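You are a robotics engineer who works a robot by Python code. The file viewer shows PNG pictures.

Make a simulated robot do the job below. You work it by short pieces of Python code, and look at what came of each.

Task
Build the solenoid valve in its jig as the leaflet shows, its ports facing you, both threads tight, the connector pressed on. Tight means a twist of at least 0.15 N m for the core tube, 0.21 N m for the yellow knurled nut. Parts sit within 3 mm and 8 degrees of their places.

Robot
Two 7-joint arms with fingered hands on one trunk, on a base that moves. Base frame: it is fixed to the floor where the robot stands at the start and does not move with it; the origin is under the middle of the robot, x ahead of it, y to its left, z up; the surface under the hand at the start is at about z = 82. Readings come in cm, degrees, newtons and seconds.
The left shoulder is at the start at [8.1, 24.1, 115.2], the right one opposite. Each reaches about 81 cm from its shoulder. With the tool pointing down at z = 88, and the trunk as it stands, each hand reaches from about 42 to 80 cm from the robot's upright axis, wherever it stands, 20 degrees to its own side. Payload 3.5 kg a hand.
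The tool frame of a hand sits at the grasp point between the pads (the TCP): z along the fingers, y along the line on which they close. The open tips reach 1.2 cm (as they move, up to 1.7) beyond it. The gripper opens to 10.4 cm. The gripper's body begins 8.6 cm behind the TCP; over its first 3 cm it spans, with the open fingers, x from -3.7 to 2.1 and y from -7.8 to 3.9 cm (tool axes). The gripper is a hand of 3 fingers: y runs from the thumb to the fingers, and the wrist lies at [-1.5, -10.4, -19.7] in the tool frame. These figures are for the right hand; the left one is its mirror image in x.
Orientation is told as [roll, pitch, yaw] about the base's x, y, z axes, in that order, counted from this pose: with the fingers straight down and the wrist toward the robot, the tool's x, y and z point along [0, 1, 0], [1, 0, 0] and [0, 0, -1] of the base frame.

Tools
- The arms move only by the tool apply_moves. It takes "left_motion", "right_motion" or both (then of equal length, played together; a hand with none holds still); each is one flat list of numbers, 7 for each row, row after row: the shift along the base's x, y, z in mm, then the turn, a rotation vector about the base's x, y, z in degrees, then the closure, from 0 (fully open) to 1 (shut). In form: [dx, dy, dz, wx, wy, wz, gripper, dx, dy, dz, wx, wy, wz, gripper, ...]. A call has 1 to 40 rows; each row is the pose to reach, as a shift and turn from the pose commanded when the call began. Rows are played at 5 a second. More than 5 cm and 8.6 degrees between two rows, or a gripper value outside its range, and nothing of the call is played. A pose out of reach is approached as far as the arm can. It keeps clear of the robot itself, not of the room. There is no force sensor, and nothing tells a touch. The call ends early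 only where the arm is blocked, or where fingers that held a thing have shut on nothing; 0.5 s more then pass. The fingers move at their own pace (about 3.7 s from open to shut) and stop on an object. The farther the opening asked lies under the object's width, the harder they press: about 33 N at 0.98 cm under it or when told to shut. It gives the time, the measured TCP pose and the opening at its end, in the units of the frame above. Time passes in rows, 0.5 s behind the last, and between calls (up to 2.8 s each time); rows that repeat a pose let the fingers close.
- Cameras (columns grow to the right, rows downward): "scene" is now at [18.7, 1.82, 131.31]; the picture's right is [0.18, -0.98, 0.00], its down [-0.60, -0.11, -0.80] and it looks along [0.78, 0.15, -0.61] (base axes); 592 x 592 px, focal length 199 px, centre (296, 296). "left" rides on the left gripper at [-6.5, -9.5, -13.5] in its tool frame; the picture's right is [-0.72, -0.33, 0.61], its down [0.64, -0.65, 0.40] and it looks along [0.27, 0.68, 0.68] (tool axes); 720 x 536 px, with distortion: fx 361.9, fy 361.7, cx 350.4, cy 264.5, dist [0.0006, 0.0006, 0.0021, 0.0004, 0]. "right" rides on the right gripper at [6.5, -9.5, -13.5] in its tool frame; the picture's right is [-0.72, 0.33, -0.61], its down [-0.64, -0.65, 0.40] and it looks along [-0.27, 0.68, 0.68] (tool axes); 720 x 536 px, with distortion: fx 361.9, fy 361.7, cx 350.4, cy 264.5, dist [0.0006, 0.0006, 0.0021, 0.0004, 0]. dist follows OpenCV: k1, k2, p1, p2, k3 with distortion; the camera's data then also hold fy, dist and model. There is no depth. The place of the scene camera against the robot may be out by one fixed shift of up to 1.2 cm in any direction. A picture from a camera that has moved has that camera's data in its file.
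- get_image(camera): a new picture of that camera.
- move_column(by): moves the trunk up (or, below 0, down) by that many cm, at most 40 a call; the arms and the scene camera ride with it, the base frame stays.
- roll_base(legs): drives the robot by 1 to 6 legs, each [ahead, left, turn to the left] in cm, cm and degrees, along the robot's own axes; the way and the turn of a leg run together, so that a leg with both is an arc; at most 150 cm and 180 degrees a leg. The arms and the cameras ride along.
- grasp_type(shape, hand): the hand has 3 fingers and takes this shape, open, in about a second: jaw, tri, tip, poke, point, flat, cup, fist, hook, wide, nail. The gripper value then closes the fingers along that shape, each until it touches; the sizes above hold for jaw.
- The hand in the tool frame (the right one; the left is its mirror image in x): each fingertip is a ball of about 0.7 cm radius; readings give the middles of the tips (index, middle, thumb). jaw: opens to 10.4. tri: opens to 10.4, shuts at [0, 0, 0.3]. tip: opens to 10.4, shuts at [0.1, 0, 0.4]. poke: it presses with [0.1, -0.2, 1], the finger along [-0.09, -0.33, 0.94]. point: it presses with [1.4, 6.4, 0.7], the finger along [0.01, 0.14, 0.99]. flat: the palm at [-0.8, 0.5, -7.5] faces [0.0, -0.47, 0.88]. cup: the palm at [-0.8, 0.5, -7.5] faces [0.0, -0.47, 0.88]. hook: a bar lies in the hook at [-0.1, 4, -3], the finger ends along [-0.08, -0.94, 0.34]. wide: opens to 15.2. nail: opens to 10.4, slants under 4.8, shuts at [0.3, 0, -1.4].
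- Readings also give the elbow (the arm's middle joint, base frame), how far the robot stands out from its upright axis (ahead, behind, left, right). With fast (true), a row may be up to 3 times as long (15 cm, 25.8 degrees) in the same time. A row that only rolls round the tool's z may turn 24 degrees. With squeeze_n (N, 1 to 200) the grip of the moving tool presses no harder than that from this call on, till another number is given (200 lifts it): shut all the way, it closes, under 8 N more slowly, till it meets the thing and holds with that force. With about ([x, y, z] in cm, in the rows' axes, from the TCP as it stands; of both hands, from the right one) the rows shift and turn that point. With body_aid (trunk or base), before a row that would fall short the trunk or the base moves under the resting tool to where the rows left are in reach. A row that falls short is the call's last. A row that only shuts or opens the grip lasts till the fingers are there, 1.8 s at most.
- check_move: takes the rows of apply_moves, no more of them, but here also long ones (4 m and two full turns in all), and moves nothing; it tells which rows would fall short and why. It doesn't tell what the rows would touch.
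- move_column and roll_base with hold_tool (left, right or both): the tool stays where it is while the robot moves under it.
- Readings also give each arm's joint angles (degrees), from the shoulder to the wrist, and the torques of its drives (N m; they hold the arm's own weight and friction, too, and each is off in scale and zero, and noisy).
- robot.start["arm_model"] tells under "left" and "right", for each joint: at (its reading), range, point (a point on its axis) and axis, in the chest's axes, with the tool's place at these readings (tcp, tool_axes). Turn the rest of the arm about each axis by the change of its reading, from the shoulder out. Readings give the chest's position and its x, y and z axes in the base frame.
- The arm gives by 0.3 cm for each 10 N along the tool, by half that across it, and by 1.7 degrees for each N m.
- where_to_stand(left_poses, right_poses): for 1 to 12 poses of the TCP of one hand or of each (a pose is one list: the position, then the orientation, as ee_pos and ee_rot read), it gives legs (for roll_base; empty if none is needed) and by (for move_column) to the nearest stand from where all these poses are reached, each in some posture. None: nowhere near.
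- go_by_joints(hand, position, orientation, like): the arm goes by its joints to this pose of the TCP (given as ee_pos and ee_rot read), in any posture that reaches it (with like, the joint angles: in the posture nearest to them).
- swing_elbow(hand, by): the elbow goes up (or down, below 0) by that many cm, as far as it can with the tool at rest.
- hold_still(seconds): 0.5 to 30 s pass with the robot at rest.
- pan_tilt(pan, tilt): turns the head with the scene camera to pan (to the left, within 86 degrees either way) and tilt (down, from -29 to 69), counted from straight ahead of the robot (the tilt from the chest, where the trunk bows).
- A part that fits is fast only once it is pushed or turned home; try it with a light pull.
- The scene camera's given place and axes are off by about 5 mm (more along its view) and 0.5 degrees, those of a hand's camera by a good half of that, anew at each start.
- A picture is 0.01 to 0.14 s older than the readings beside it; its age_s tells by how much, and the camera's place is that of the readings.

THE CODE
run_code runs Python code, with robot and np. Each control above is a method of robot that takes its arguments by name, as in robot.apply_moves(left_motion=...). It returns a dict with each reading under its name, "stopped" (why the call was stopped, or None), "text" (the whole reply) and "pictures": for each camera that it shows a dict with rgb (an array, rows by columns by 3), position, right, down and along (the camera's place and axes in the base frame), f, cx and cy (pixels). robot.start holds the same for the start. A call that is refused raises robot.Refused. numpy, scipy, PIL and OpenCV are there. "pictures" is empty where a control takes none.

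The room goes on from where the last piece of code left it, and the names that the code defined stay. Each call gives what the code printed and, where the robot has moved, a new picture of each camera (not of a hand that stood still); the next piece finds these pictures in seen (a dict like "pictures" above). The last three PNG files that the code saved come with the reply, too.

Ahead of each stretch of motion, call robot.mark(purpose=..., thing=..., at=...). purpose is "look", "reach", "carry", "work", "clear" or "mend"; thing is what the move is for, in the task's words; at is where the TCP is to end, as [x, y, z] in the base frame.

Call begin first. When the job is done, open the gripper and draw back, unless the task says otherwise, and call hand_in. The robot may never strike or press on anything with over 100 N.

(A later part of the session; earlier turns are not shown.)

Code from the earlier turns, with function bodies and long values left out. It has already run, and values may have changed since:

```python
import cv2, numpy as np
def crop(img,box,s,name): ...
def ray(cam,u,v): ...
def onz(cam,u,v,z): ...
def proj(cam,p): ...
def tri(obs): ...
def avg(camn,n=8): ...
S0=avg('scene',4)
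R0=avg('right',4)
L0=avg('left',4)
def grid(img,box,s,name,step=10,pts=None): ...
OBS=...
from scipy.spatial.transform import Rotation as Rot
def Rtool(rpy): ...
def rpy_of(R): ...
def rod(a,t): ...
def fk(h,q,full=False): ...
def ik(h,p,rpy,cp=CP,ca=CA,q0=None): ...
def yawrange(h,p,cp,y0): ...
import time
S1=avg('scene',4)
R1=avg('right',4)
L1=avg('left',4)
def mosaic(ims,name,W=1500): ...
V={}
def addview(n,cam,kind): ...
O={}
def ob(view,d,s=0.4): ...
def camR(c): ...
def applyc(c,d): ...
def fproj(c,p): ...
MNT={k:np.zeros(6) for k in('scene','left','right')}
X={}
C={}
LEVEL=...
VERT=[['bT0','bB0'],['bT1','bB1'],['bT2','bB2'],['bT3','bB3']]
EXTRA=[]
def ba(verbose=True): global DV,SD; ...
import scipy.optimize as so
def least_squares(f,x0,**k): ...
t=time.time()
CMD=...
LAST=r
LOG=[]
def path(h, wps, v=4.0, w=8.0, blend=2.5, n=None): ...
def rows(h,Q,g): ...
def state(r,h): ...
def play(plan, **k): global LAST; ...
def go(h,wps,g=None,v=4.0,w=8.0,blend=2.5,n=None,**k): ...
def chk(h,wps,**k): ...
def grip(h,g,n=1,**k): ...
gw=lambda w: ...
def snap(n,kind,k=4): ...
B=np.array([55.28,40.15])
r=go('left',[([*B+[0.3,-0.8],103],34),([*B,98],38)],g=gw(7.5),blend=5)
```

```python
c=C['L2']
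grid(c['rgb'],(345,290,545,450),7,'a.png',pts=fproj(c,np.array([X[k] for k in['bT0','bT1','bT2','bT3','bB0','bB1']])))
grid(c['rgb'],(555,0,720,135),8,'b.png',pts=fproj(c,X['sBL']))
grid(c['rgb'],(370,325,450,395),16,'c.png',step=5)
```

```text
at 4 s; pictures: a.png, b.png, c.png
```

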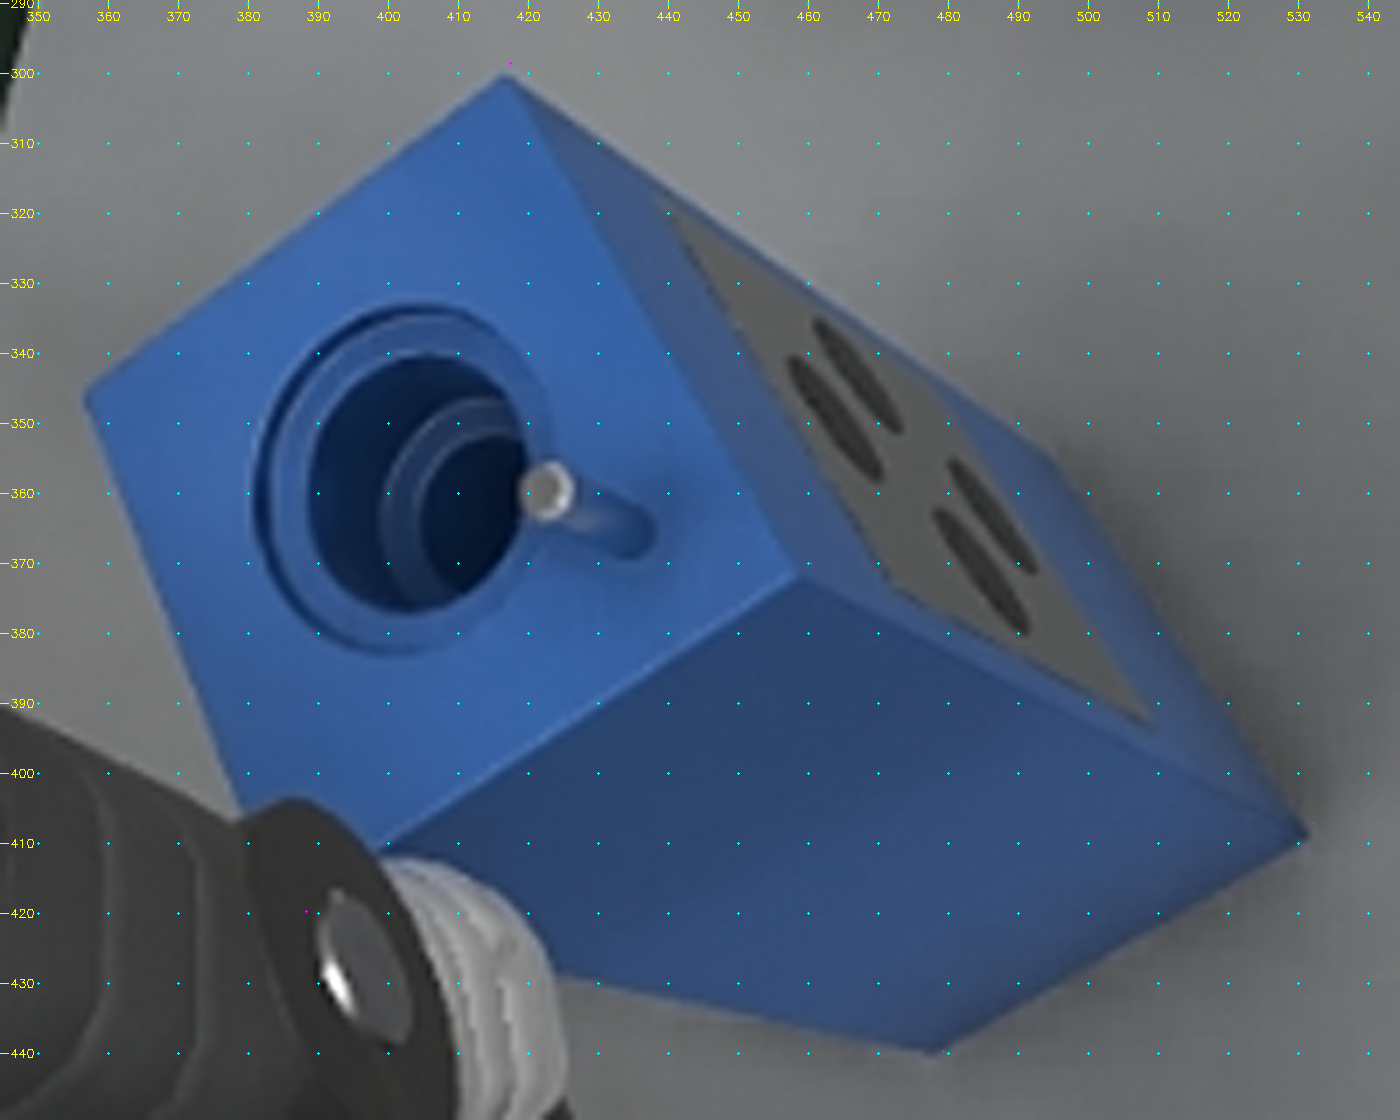

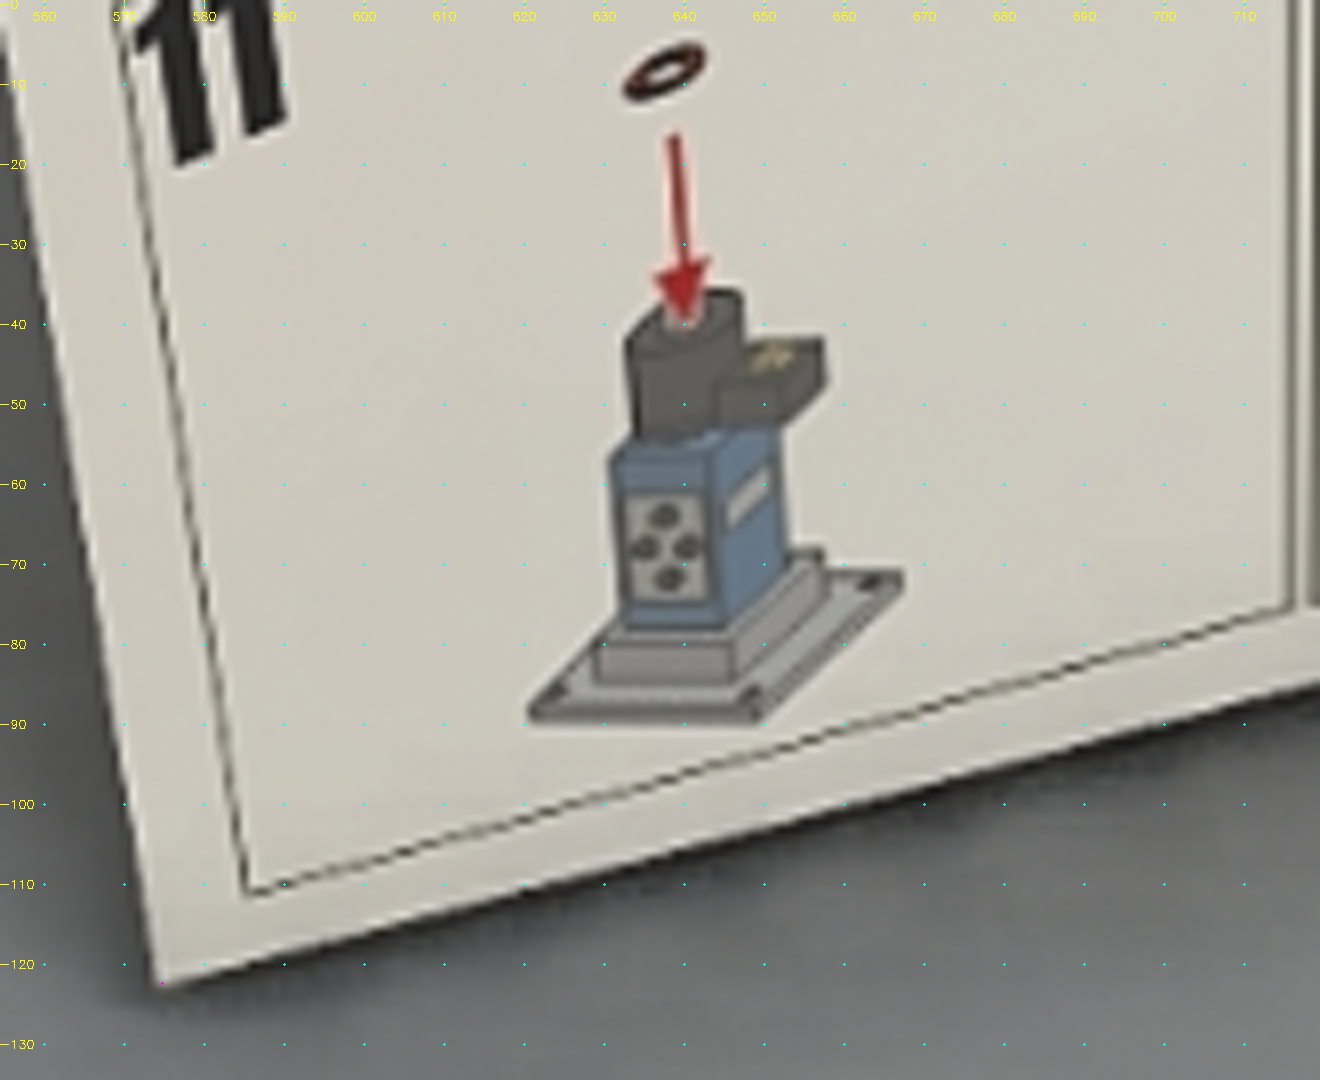

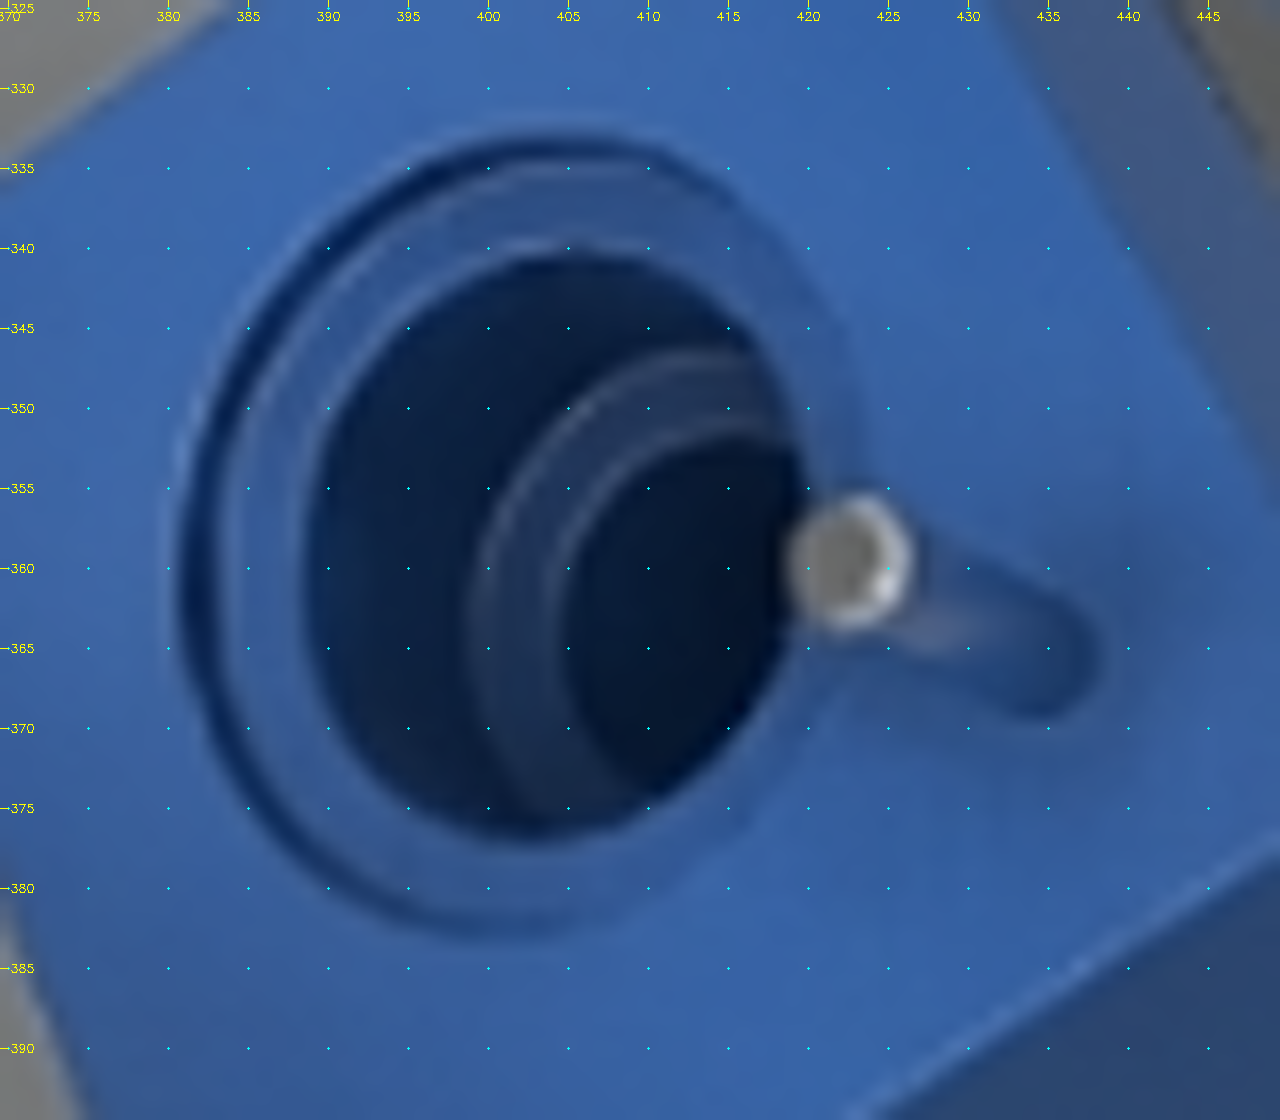

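```python
ob('L2',dict(bT3=(356.2,346.3),bT2=(416.7,299.8),bT1=(458.8,371.5),bB0=(478,440.2),bB1=(531.8,408.8),sBL=(574.2,123.2)))
ba(False)
for n in ['bT0','bT1','bT2','bT3','bB0','bB1','jiFL','jiFR','jiNL','jiNR','jpFL']: print(n,X[n],SD[n])
def circfit(c,uvs,z):
    p=np.array([onz(c,u,v,z)[:2] for u,v in uvs]);A=np.c_[2*p,np.ones(len(p))];s=np.linalg.lstsq(A,(p**2).sum(1),rcond=None)[0]
    r=np.sqrt(s[2]+s[0]**2+s[1]**2);return s[:2],round(float(r),3),round(float(np.std(np.linalg.norm(p-s[:2],axis=1))),3)
c=C['L2'];zt=X['bT1'][2]
print('groove',circfit(c,[(380.7,360),(385,345),(395,335),(405,332.7),(415,336.7),(423.3,350),(400,383.3),(390,380.5),(383,371.3)],zt))
for d in(.1,.15,.2,.25):print('bore',d,circfit(c,[(388.7,360),(391.5,349.5),(405,340),(415,344),(419.8,355),(415,371),(402.5,377.3),(393,373.5)],zt-d))
for d in(1.2,1.4,1.6,1.8):print('inner',d,circfit(c,[(404.7,363),(406.3,357.3),(410,353.3),(415,351.7),(418.5,352.5),(406,370),(409.5,374)],zt-d),circfit(c,[(398.5,362),(400.5,355.3),(405,349.5),(413,346.3),(400,371),(402.5,375)],zt-d))
pb=onz(c,434.5,365.3,zt);print('pin base',pb,[onz(c,422,359.3,zt+d) for d in(1,1.2,1.4)])
print((X['bT1']+X['bT3'])/2)
```

```text
scene [ 0.36  0.52  0.18 -0.41  0.25  0.11] [0.19 0.21 0.18 0.18 0.17 0.14]
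left [ 0.05 -0.01  0.24 -0.01 -0.21 -0.28] [0.14 0.13 0.16 0.13 0.14 0.14]
right [ 0.07  0.05 -0.35 -0.07 -0.13 -0.15] [0.16 0.16 0.19 0.17 0.18 0.15]
L0 rms 0.45 [-0.02 -0.01  0.    0.02 -0.02 -0.02] [('g32', 1.7)]
bT0 [52.   40.45 94.79] [0.14 0.15 0.24]
bT1 [54.73 36.85 94.8 ] [0.13 0.13 0.24]
bT2 [58.38 39.61 94.8 ] [0.15 0.15 0.24]
bT3 [55.61 43.26 94.8 ] [0.14 0.17 0.24]
bB0 [52.   40.46 82.41] [0.13 0.15 0.28]
bB1 [54.73 36.85 82.41] [0.13 0.13 0.28]
jiFL [59.52 11.19 85.65] [0.15 0.12 0.25]
jiFR [59.3   6.24 85.65] [0.16 0.13 0.25]
jiNL [54.57 11.43 85.65] [0.14 0.12 0.25]
jiNR [54.34  6.45 85.65] [0.15 0.13 0.25]
jpFL [62.18 14.02 82.89] [0.16 0.12 0.26]
groove (array([55.18, 40.07]), 1.322, 0.011)
bore 0.1 (array([55.15, 39.97]), 0.966, 0.015)
bore 0.15 (array([55.16, 40.01]), 0.969, 0.016)
bore 0.2 (array([55.17, 40.04]), 0.972, 0.016)
bore 0.25 (array([55.18, 40.07]), 0.975, 0.016)
inner 1.2 (array([55.14, 39.95]), 0.632, 0.007) (array([55.18, 40.08]), 0.895, 0.002)
inner 1.4 (array([55.18, 40.06]), 0.639, 0.007) (array([55.22, 40.2 ]), 0.905, 0.003)
inner 1.6 (array([55.21, 40.18]), 0.646, 0.007) (array([55.25, 40.32]), 0.915, 0.003)
inner 1.8 (array([55.25, 40.3 ]), 0.653, 0.007) (array([55.29, 40.44]), 0.925, 0.003)
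pin base [54.92 38.12 94.8 ] [array([54.97, 38.28, 95.8 ]), array([54.93, 38.17, 96.  ]), array([54.9 , 38.05, 96.2 ])]
[55.17 40.05 94.8 ]
at 4 s; pictures: none, as the robot has not moved
```

```python
B=np.array([55.17,40.05])
Rt=Rtool([0,0,37.2]);p=np.r_[B,92.5]-Rt@np.array([0.1,0,0])-[0.07,0.05,0]
r=go('left',[(p,37.2)],g=gw(6.5),v=2.5)
robot.mark(purpose='reach',thing='valve body',at=list(p))
r=grip('left',gw(3.3),n=2)
snap('L3','left');
```

```text
left t 4.7 cmd [55.16 39.92 92.5 ] [ 0.   0.  37.2] err [-0.01 -0.    0.02] [ 0.   0.  -0.1] w 6.41 stopped None
   tips [[-0.59, 3.83, 0.42], [1.15, 4.02, 0.42], [0.01, -3.93, 0.31]] q [54.6, 79.2, -47.5, 129.6, 45.9, -89.2, 83.7] tau [7.29, 5.69, 5.6, 0.68, -0.61, -0.02, -0.18] chest [ 16.05  -0.01 115.66]
left t 6.2 cmd [55.16 39.92 92.5 ] [ 0.   0.  37.2] err [ 0.08 -0.02  0.02] [-0.1 -0.1 -0.1] w 3.74 stopped None
   tips [[-0.65, 2.86, 0.43], [1.07, 2.95, 0.37], [-0.12, -2.56, 0.32]] q [54.6, 79.2, -47.5, 129.5, 45.8, -89.1, 83.6] tau [7.07, 4.88, 4.82, 1.93, 0.16, -0.13, -0.16] chest [ 16.08   0.02 115.66]
at 6 s; pictures: scene, left
```

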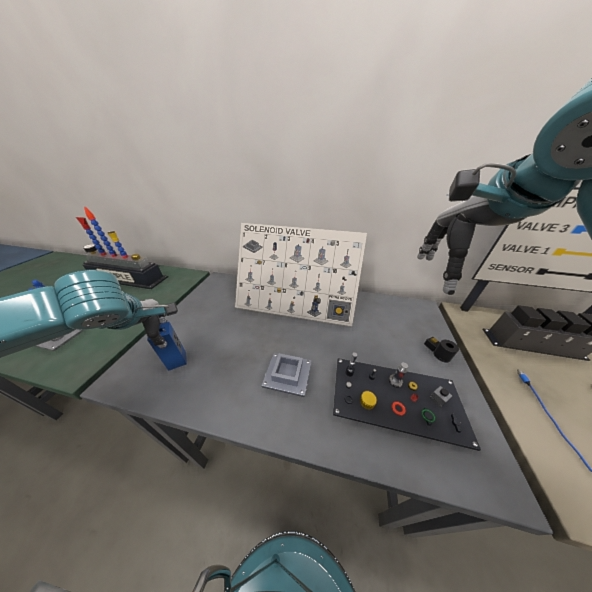

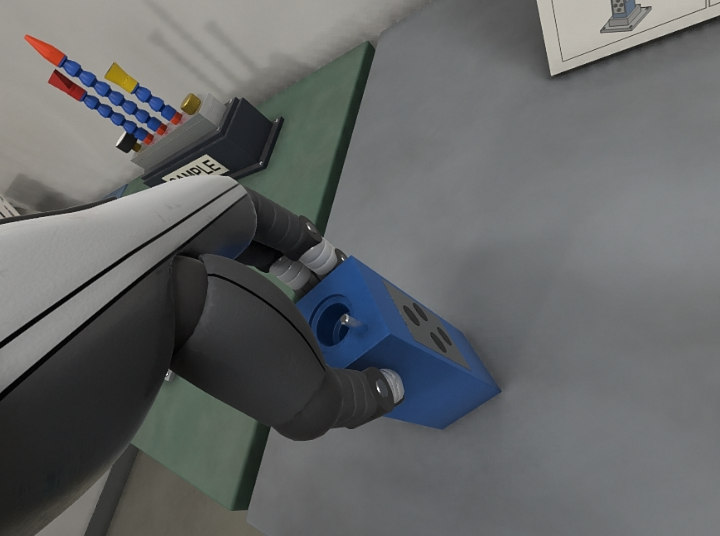

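```python
J=np.array([56.93,8.83])
robot.mark(purpose='carry',thing='valve body',at=[*J,93])
p0=CMD['left']['p']
r=go('left',[(p0+[0,0,5.5],33),([J[0],J[1]+0.1,98.5],-90),([J[0],J[1]+0.15,96.8],-92.8)],blend=4)
snap('L4','left');snap('S4','scene')
c=C['L4']
grid(c['rgb'],(295,245,600,500),5,'a.png',pts=fproj(c,np.array([X[k] for k in['jiFL','jiFR','jiNL','jiNR','jigFL','jigFR','jigNL','jigNR','joFL','jpFL']])))
c=C['L3']
grid(c['rgb'],(295,245,520,440),6,'b.png',pts=fproj(c,np.array([X[k] for k in['bT0','bT1','bT2','bT3','bB0','bB1']])))
```

```text
left t 7.5 cmd [56.93  8.98 96.8 ] [  0.    0.  -92.8] err [-1.55 28.23  1.31] [  0.1   0.  114.4] w 3.2 stopped stopped in row 4 (left hand): the held thing left the tool; the commanded pose is now the measured one
   tips [[-0.63, 2.39, 0.36], [1.14, 2.37, 0.42], [0.02, -2.46, 0.29]] q [60.5, 79.8, -41.8, 131.6, 56.5, -87.9, 68.0] tau [7.26, 4.5, 6.22, 0.38, -0.4, 0.18, -0.04] chest [ 16.06   0.   115.66]
time: 7.5
left_ee_pos: [55.38, 37.21, 98.11]
left_ee_rot: [0.1, 0.0, 21.6]
left_gripper_width: 3.2
left_shape: jaw
left_fingertips: [[-0.63, 2.39, 0.36], [1.14, 2.37, 0.42], [0.02, -2.46, 0.29]]
left_joint angles: [60.5, 79.8, -41.8, 131.6, 56.5, -87.9, 68.0]
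left_joint torques: [7.26, 4.5, 6.22, 0.38, -0.4, 0.18, -0.04]
left_elbow: [25.4, 53.36, 112.36]
right_ee_pos: [63.82, -17.55, 112.71]
right_ee_rot: [0.0, 0.0, -0.1]
right_gripper_width: 10.38
right_shape: jaw
right_fingertips: [[0.64, 5.79, 0.27], [-1.11, 5.94, 0.36], [-0.03, -5.96, 0.17]]
right_joint angles: [91.3, 30.2, -43.1, 105.5, 54.8, -115.0, 50.9]
right_joint torques: [11.96, 0.66, 4.22, 1.95, -0.39, 0.57, -0.19]
right_elbow: [45.07, -37.53, 113.32]
left joints allow a turn about the tool's z of: [220.0, -110.0]
trunk travel left (down, up): [-25.0, 50.4]
robot x, y, heading: [10.17, 0.14, -0.0]
stands out: [61.6, 24.0, 60.4, 45.0]
chest position: [16.06, 0.0, 115.66]
chest axes: [[0.9853, -0.0011, -0.171], [0.0011, 1.0, -0.0001], [0.171, -0.0001, 0.9853]]
head pan, tilt: [10.6, 37.3]
stopped in row 4 (left hand): the held thing left the tool; the commanded pose is now the measured one
Traceback (most recent call last):
  File "code16", line 5, in <module>
    r=go('left',[(p0+[0,0,5.5],33),([J[0],J[1]+0.1,98.5],-90),([J[0],J[1]+0.15,96.8],-92.8)],blend=4)
  File "code12", line 52, in go
    return play({h:(path(h,wps,v,w,blend,n),g)},**k)
  File "code12", line 49, in play
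    if r['stopped']: print(r['text']);raise RuntimeError('stopped: '+str(r['stopped']))
                                      ^^^^^^^^^^^^^^^^^^^^^^^^^^^^^^^^^^^^^^^^^^^^^^^^^
RuntimeError: stopped: stopped in row 4 (left hand): the held thing left the tool; the commanded pose is now the measured one
at 8 s; pictures: scene, left
```

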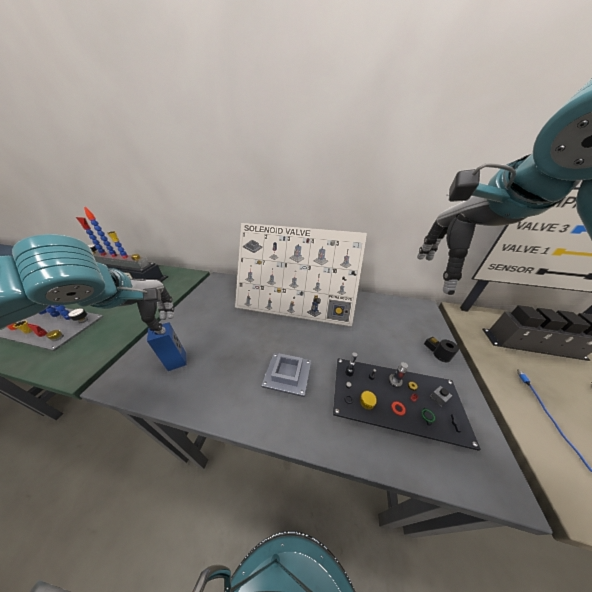

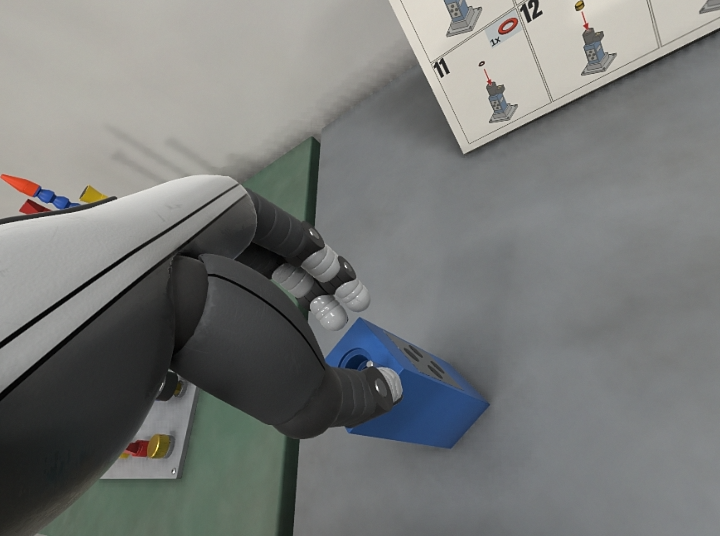

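```python
CMD['left'].update(p=np.array(LAST['left_ee_pos']),rpy=np.array([0,0,21.6]))
snap('L4','left')
def ball(c,p,r=.7):
    d=p-c['position'];d/=np.linalg.norm(d);a=np.cross(d,[0,0,1]);a/=np.linalg.norm(a);b=np.cross(d,a)
    t=np.linspace(0,2*np.pi,24,endpoint=False);return fproj(c,p+r*(np.outer(np.cos(t),a)+np.outer(np.sin(t),b)))
def tipsw(n): 
    p,o=V[n]['ee'];return p+V[n]['tips']@Rtool(o).T
def tipov(n,c=None): return np.vstack([ball(C[n] if c is None else c,p) for p in tipsw(n)])
BP=np.array([X[k] for k in['bT0','bT1','bT2','bT3','bB0','bB1']])
for n,f in(('L3','a.png'),('L4','b.png')):
    c=C[n];grid(c['rgb'],(270,225,520,460),5.5,f,pts=np.vstack([fproj(c,BP),tipov(n)]))
n='L2';c=C[n];grid(c['rgb'],(270,225,520,480),5.5,'c.png',pts=np.vstack([fproj(c,BP),tipov(n)]))
```

```text
at 8 s; pictures: a.png, b.png, c.png
```

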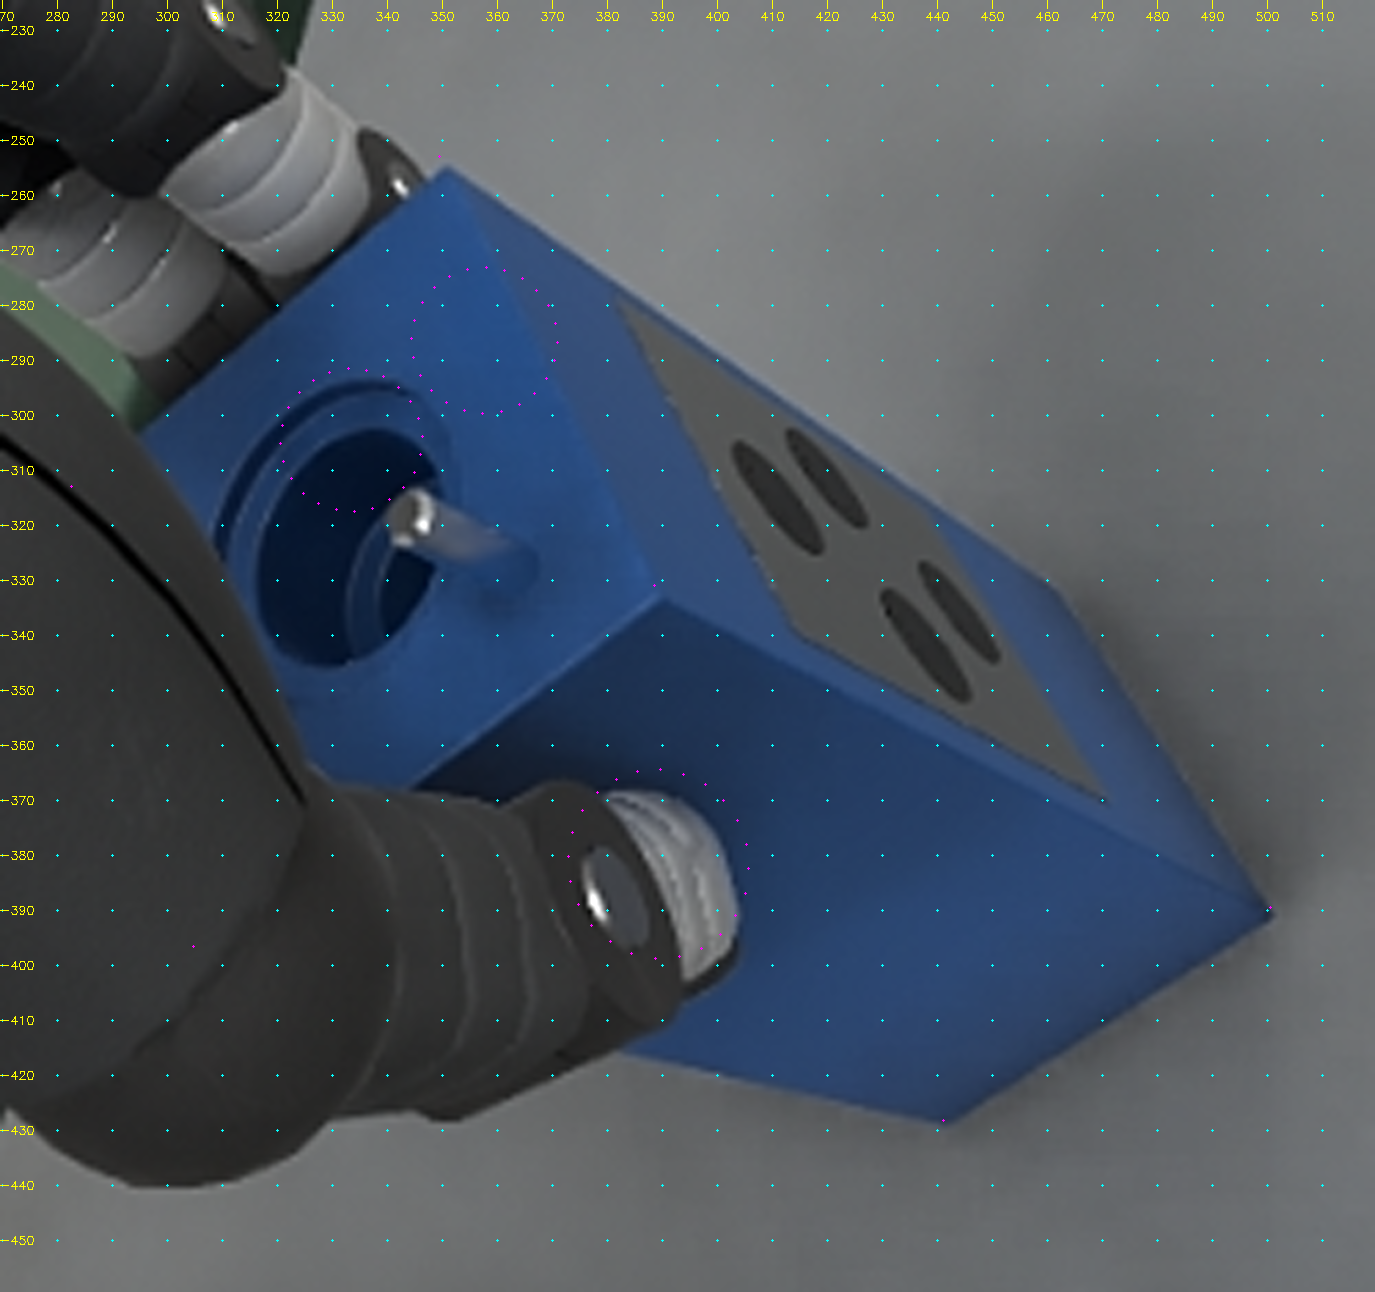

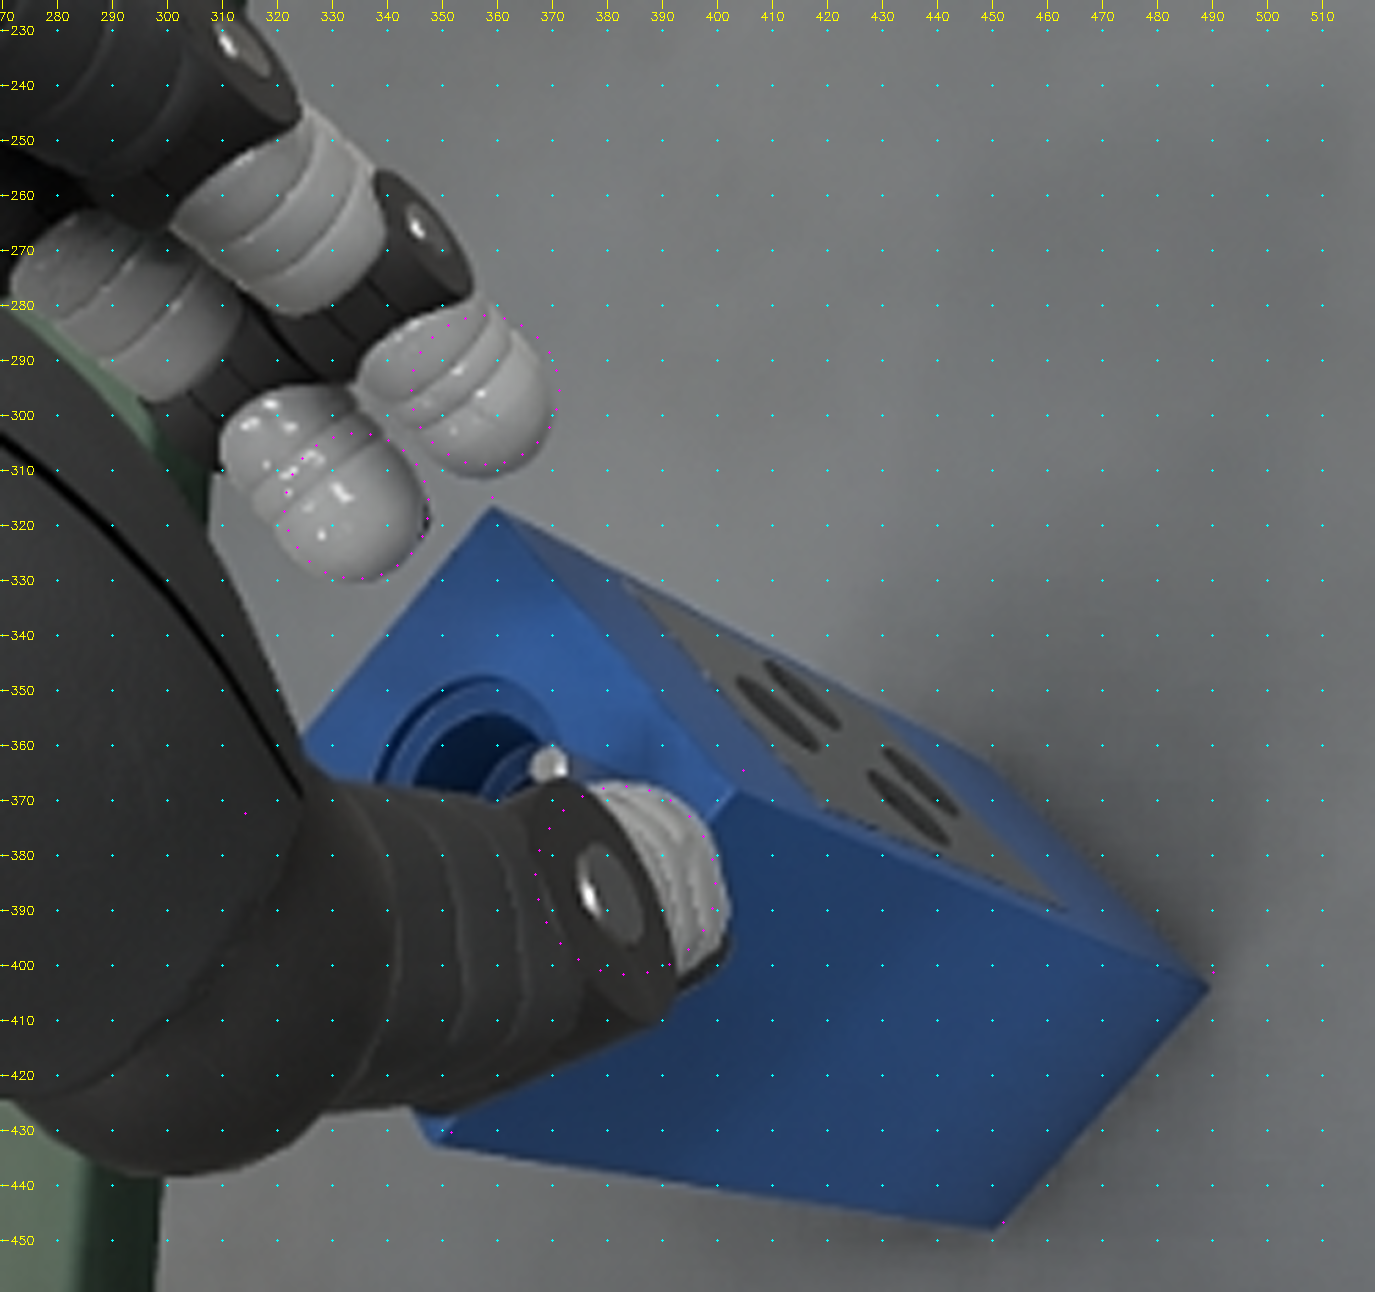

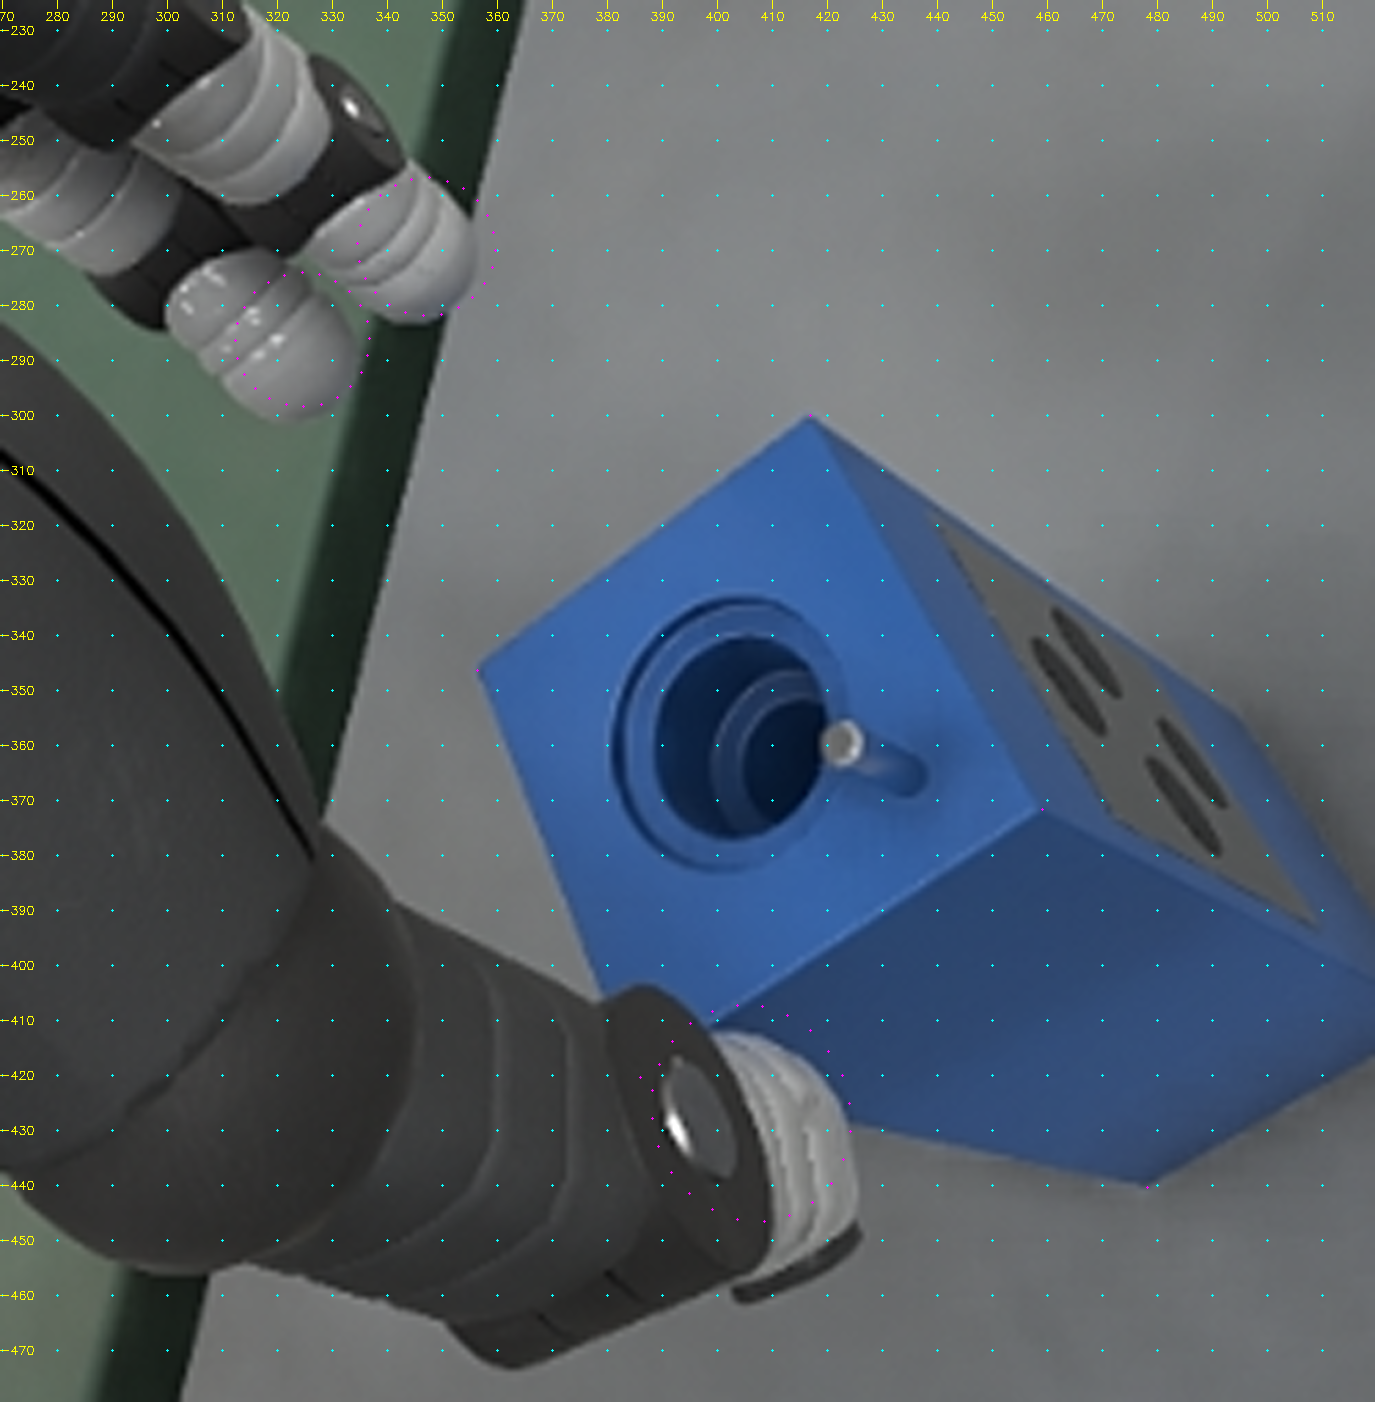

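```python
def jac(h,r):
    q=np.array(r[h+'_joint angles'],float);ca=np.array(r['chest axes']).T;P0,A0=fk(h,q);Jm=np.zeros((6,7))
    for i in range(7):
        d=np.zeros(7);d[i]=.01;P1,A1=fk(h,q+d)
        Jm[:3,i]=ca@(P1-P0)/100/np.radians(.01);Jm[3:,i]=ca@Rot.from_matrix(A1@A0.T).as_rotvec()/np.radians(.01)
    return Jm
TS=np.array([.15,.15,.15,.1,.04,.04,.04])
def wrench(h,r,r0):
    d=np.array(r[h+'_joint torques'])-np.array(r0[h+'_joint torques']);Jm=jac(h,r)
    w=np.linalg.lstsq(Jm.T/TS[:,None],d/TS,rcond=None)[0];f=np.linalg.lstsq(Jm[:3].T/TS[:,None],d/TS,rcond=None)[0]
    return 'hand exerts',w,'force only',f
print(wrench('left',LOG[2][3],LOG[1][3]))
g=robot.get_image(camera='left');print(g.keys())
ob('L4',dict(sBL=(464.5,153.5)));ob('L3',dict(sBL=(551,76.3)))
mosaic([grid(C[n]['rgb'],(u-20,v-20,u+20,v+12),14,None,5,fproj(C[n],X['sBL'])) for n,u,v in(('L3',551,76),('L4',464,153))],'a.png')
c=C['L4'];print(onz(c,359,316.3,94.8),onz(c,403,367.5,94.8),onz(c,348.3,432.5,94.8))
c=C['L3'];print(onz(c,350.5,254.3,94.8),onz(c,390,333,94.8))
def camtool(n):
    c=V[n];p,o=c['ee'];R=Rtool(o);p2,o2=c['cmd'];R2=Rtool(o2)
    return R.T@(c['position']-p),R2.T@(c['position']-p2),Rot.from_matrix(R2.T@camR(c)).as_rotvec(degrees=True)
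for n in('L2','L3','L4'):print(camtool(n))
```

```text
('hand exerts', array([-2.79, -3.79,  0.85,  0.24,  0.15,  0.24]), 'force only', array([-3.62, -2.58,  0.84]))
dict_keys(['stopped', 'text', 'taken', 'pictures'])
[58.28 39.61 94.8 ] [54.6  36.96 94.8 ] [51.92 40.67 94.8 ]
[58.29 39.51 94.8 ] [54.65 36.76 94.8 ]
(array([ -6.39,  -9.52, -13.43]), array([ -6.41,  -9.32, -13.64]), array([ -38.83,  -47.88, -134.58]))
(array([ -6.4 ,  -9.53, -13.43]), array([ -6.43,  -9.51, -13.44]), array([ -38.93,  -47.96, -134.36]))
(array([ -6.54,  -9.51, -13.4 ]), array([ -6.56,  -9.51, -13.39]), array([ -39.12,  -48.01, -134.28]))
at 8 s; pictures: a.png
```

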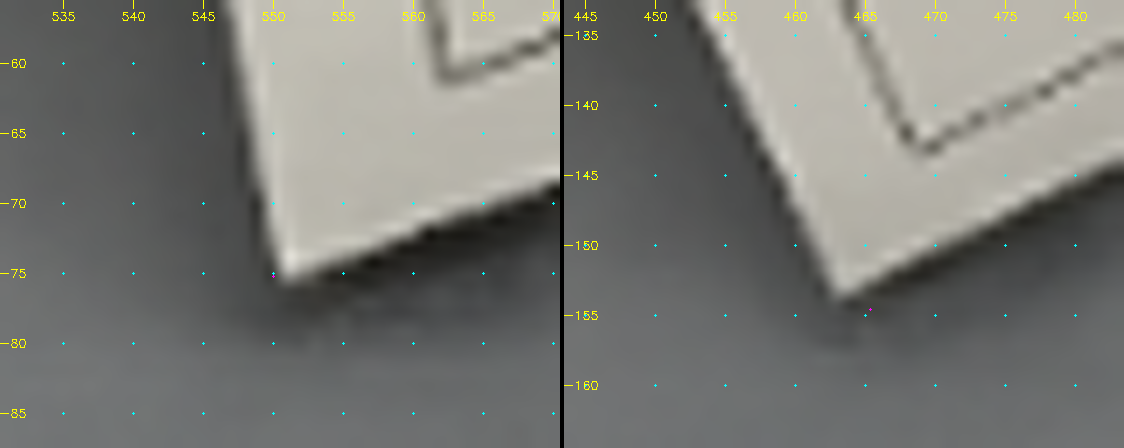

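```python
ob('L4',dict(sBL=(463,154.2)));ob('L3',dict(sBL=(550.4,76)))
B=np.array([55.17,40.1])
Rt=Rtool([0,0,36.3]);p=np.r_[B,92.0]-Rt@np.array([0.1,0.1,0])
robot.mark(purpose='mend',thing='valve body',at=list(p))
Q=np.vstack([path('left',[([*p[:2],97.6],36.3)],n=6)]);CM=dict(CMD['left']);CMD['left'].update(p=Q[-1,:3],rpy=Q[-1,3:]);Q=np.vstack([Q,path('left',[(p,36.3)],n=5)]);CMD['left'].update(CM)
r0=play({'left':(Q,gw(6.6))})
r=grip('left',1.0,n=2)
print(wrench('left',r,r0))
snap('L5','left');
```

```text
left t 10.0 cmd [55.15 39.96 92.  ] [ 0.   0.  36.3] err [ 0.01 -0.06  0.01] [ 0.1 -0.1 -0.1] w 6.61 stopped None
   tips [[-0.6, 4.02, 0.43], [1.14, 3.96, 0.43], [0.02, -4.04, 0.23]] q [52.2, 79.3, -46.4, 129.5, 44.9, -87.7, 83.1] tau [6.7, 6.22, 5.46, 0.93, -0.63, 0.21, -0.06] chest [ 16.06  -0.01 115.66]
left t 11.9 cmd [55.15 39.96 92.  ] [ 0.   0.  36.3] err [ 0.06 -0.03  0.03] [ 0.2 -0.1 -0.2] w 3.66 stopped None
   tips [[-0.44, 2.75, 0.42], [1.24, 2.87, 0.38], [-0.01, -2.67, 0.34]] q [52.3, 79.4, -46.4, 129.4, 44.9, -87.7, 82.9] tau [7.17, 6.13, 5.18, 1.34, -0.07, -0.03, -0.16] chest [ 16.08   0.   115.66]
('hand exerts', array([-0.56, -1.34,  2.72, -0.06,  0.74,  0.12]), 'force only', array([-3.2 , -1.09,  1.47]))
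at 12 s; pictures: scene, left
```

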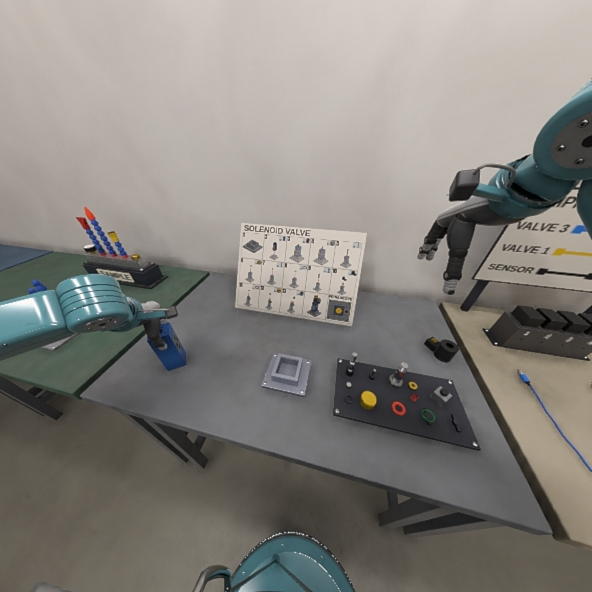

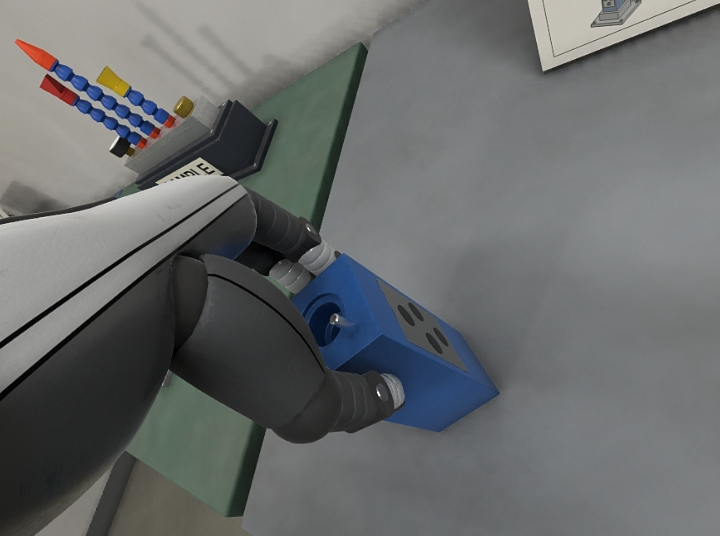

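```python
def chain(h,segs):
    CM=dict(CMD[h]);out=[]
    for wps,k in segs:
        Q=path(h,wps,**k);out.append(Q);CMD[h].update(p=Q[-1,:3],rpy=Q[-1,3:])
    CMD[h].update(CM);return np.vstack(out),[len(o) for o in out]
robot.mark(purpose='carry',thing='valve body',at=[*J,92.5])
p0=CMD['left']['p']
Q,_=chain('left',[([(p0+[0,0,.8],None)],dict(n=1)),([(p0+[0,0,5.5],33),([J[0],J[1]+0.1,97.7],-90),([J[0]-.1,J[1]+0.1,96.3],-92.8)],dict(blend=3,v=3))])
r=play({'left':(Q,None)})
snap('L6','left');snap('S6','scene')
c=C['L6']
grid(c['rgb'],(295,245,600,500),5,'a.png',pts=fproj(c,np.array([X[k] for k in['jiFL','jiFR','jiNL','jiNR','jigFL','jigFR','jigNL','jigNR','joFL','jpFL']])))
c=C['L5']
grid(c['rgb'],(295,245,600,500),5,'b.png',pts=fproj(c,np.array([X[k] for k in['bT0','bT1','bT2','bT3','bB0','bB1']])))
```

```text
left t 16.5 cmd [56.83  8.93 96.3 ] [  0.    0.  -92.8] err [-0.1  -0.22 -0.08] [0.1 0.1 0.1] w 3.37 stopped None
   tips [[-0.44, 2.75, 0.42], [1.18, 2.72, 0.58], [-0.06, -2.82, 0.35]] q [73.3, 34.2, -52.1, 102.4, 92.2, -83.9, -32.2] tau [18.99, -0.24, 11.26, 3.37, 1.52, 1.93, 0.15] chest [ 16.16   0.01 115.59]
at 17 s; pictures: scene, left, a.png, b.png
```

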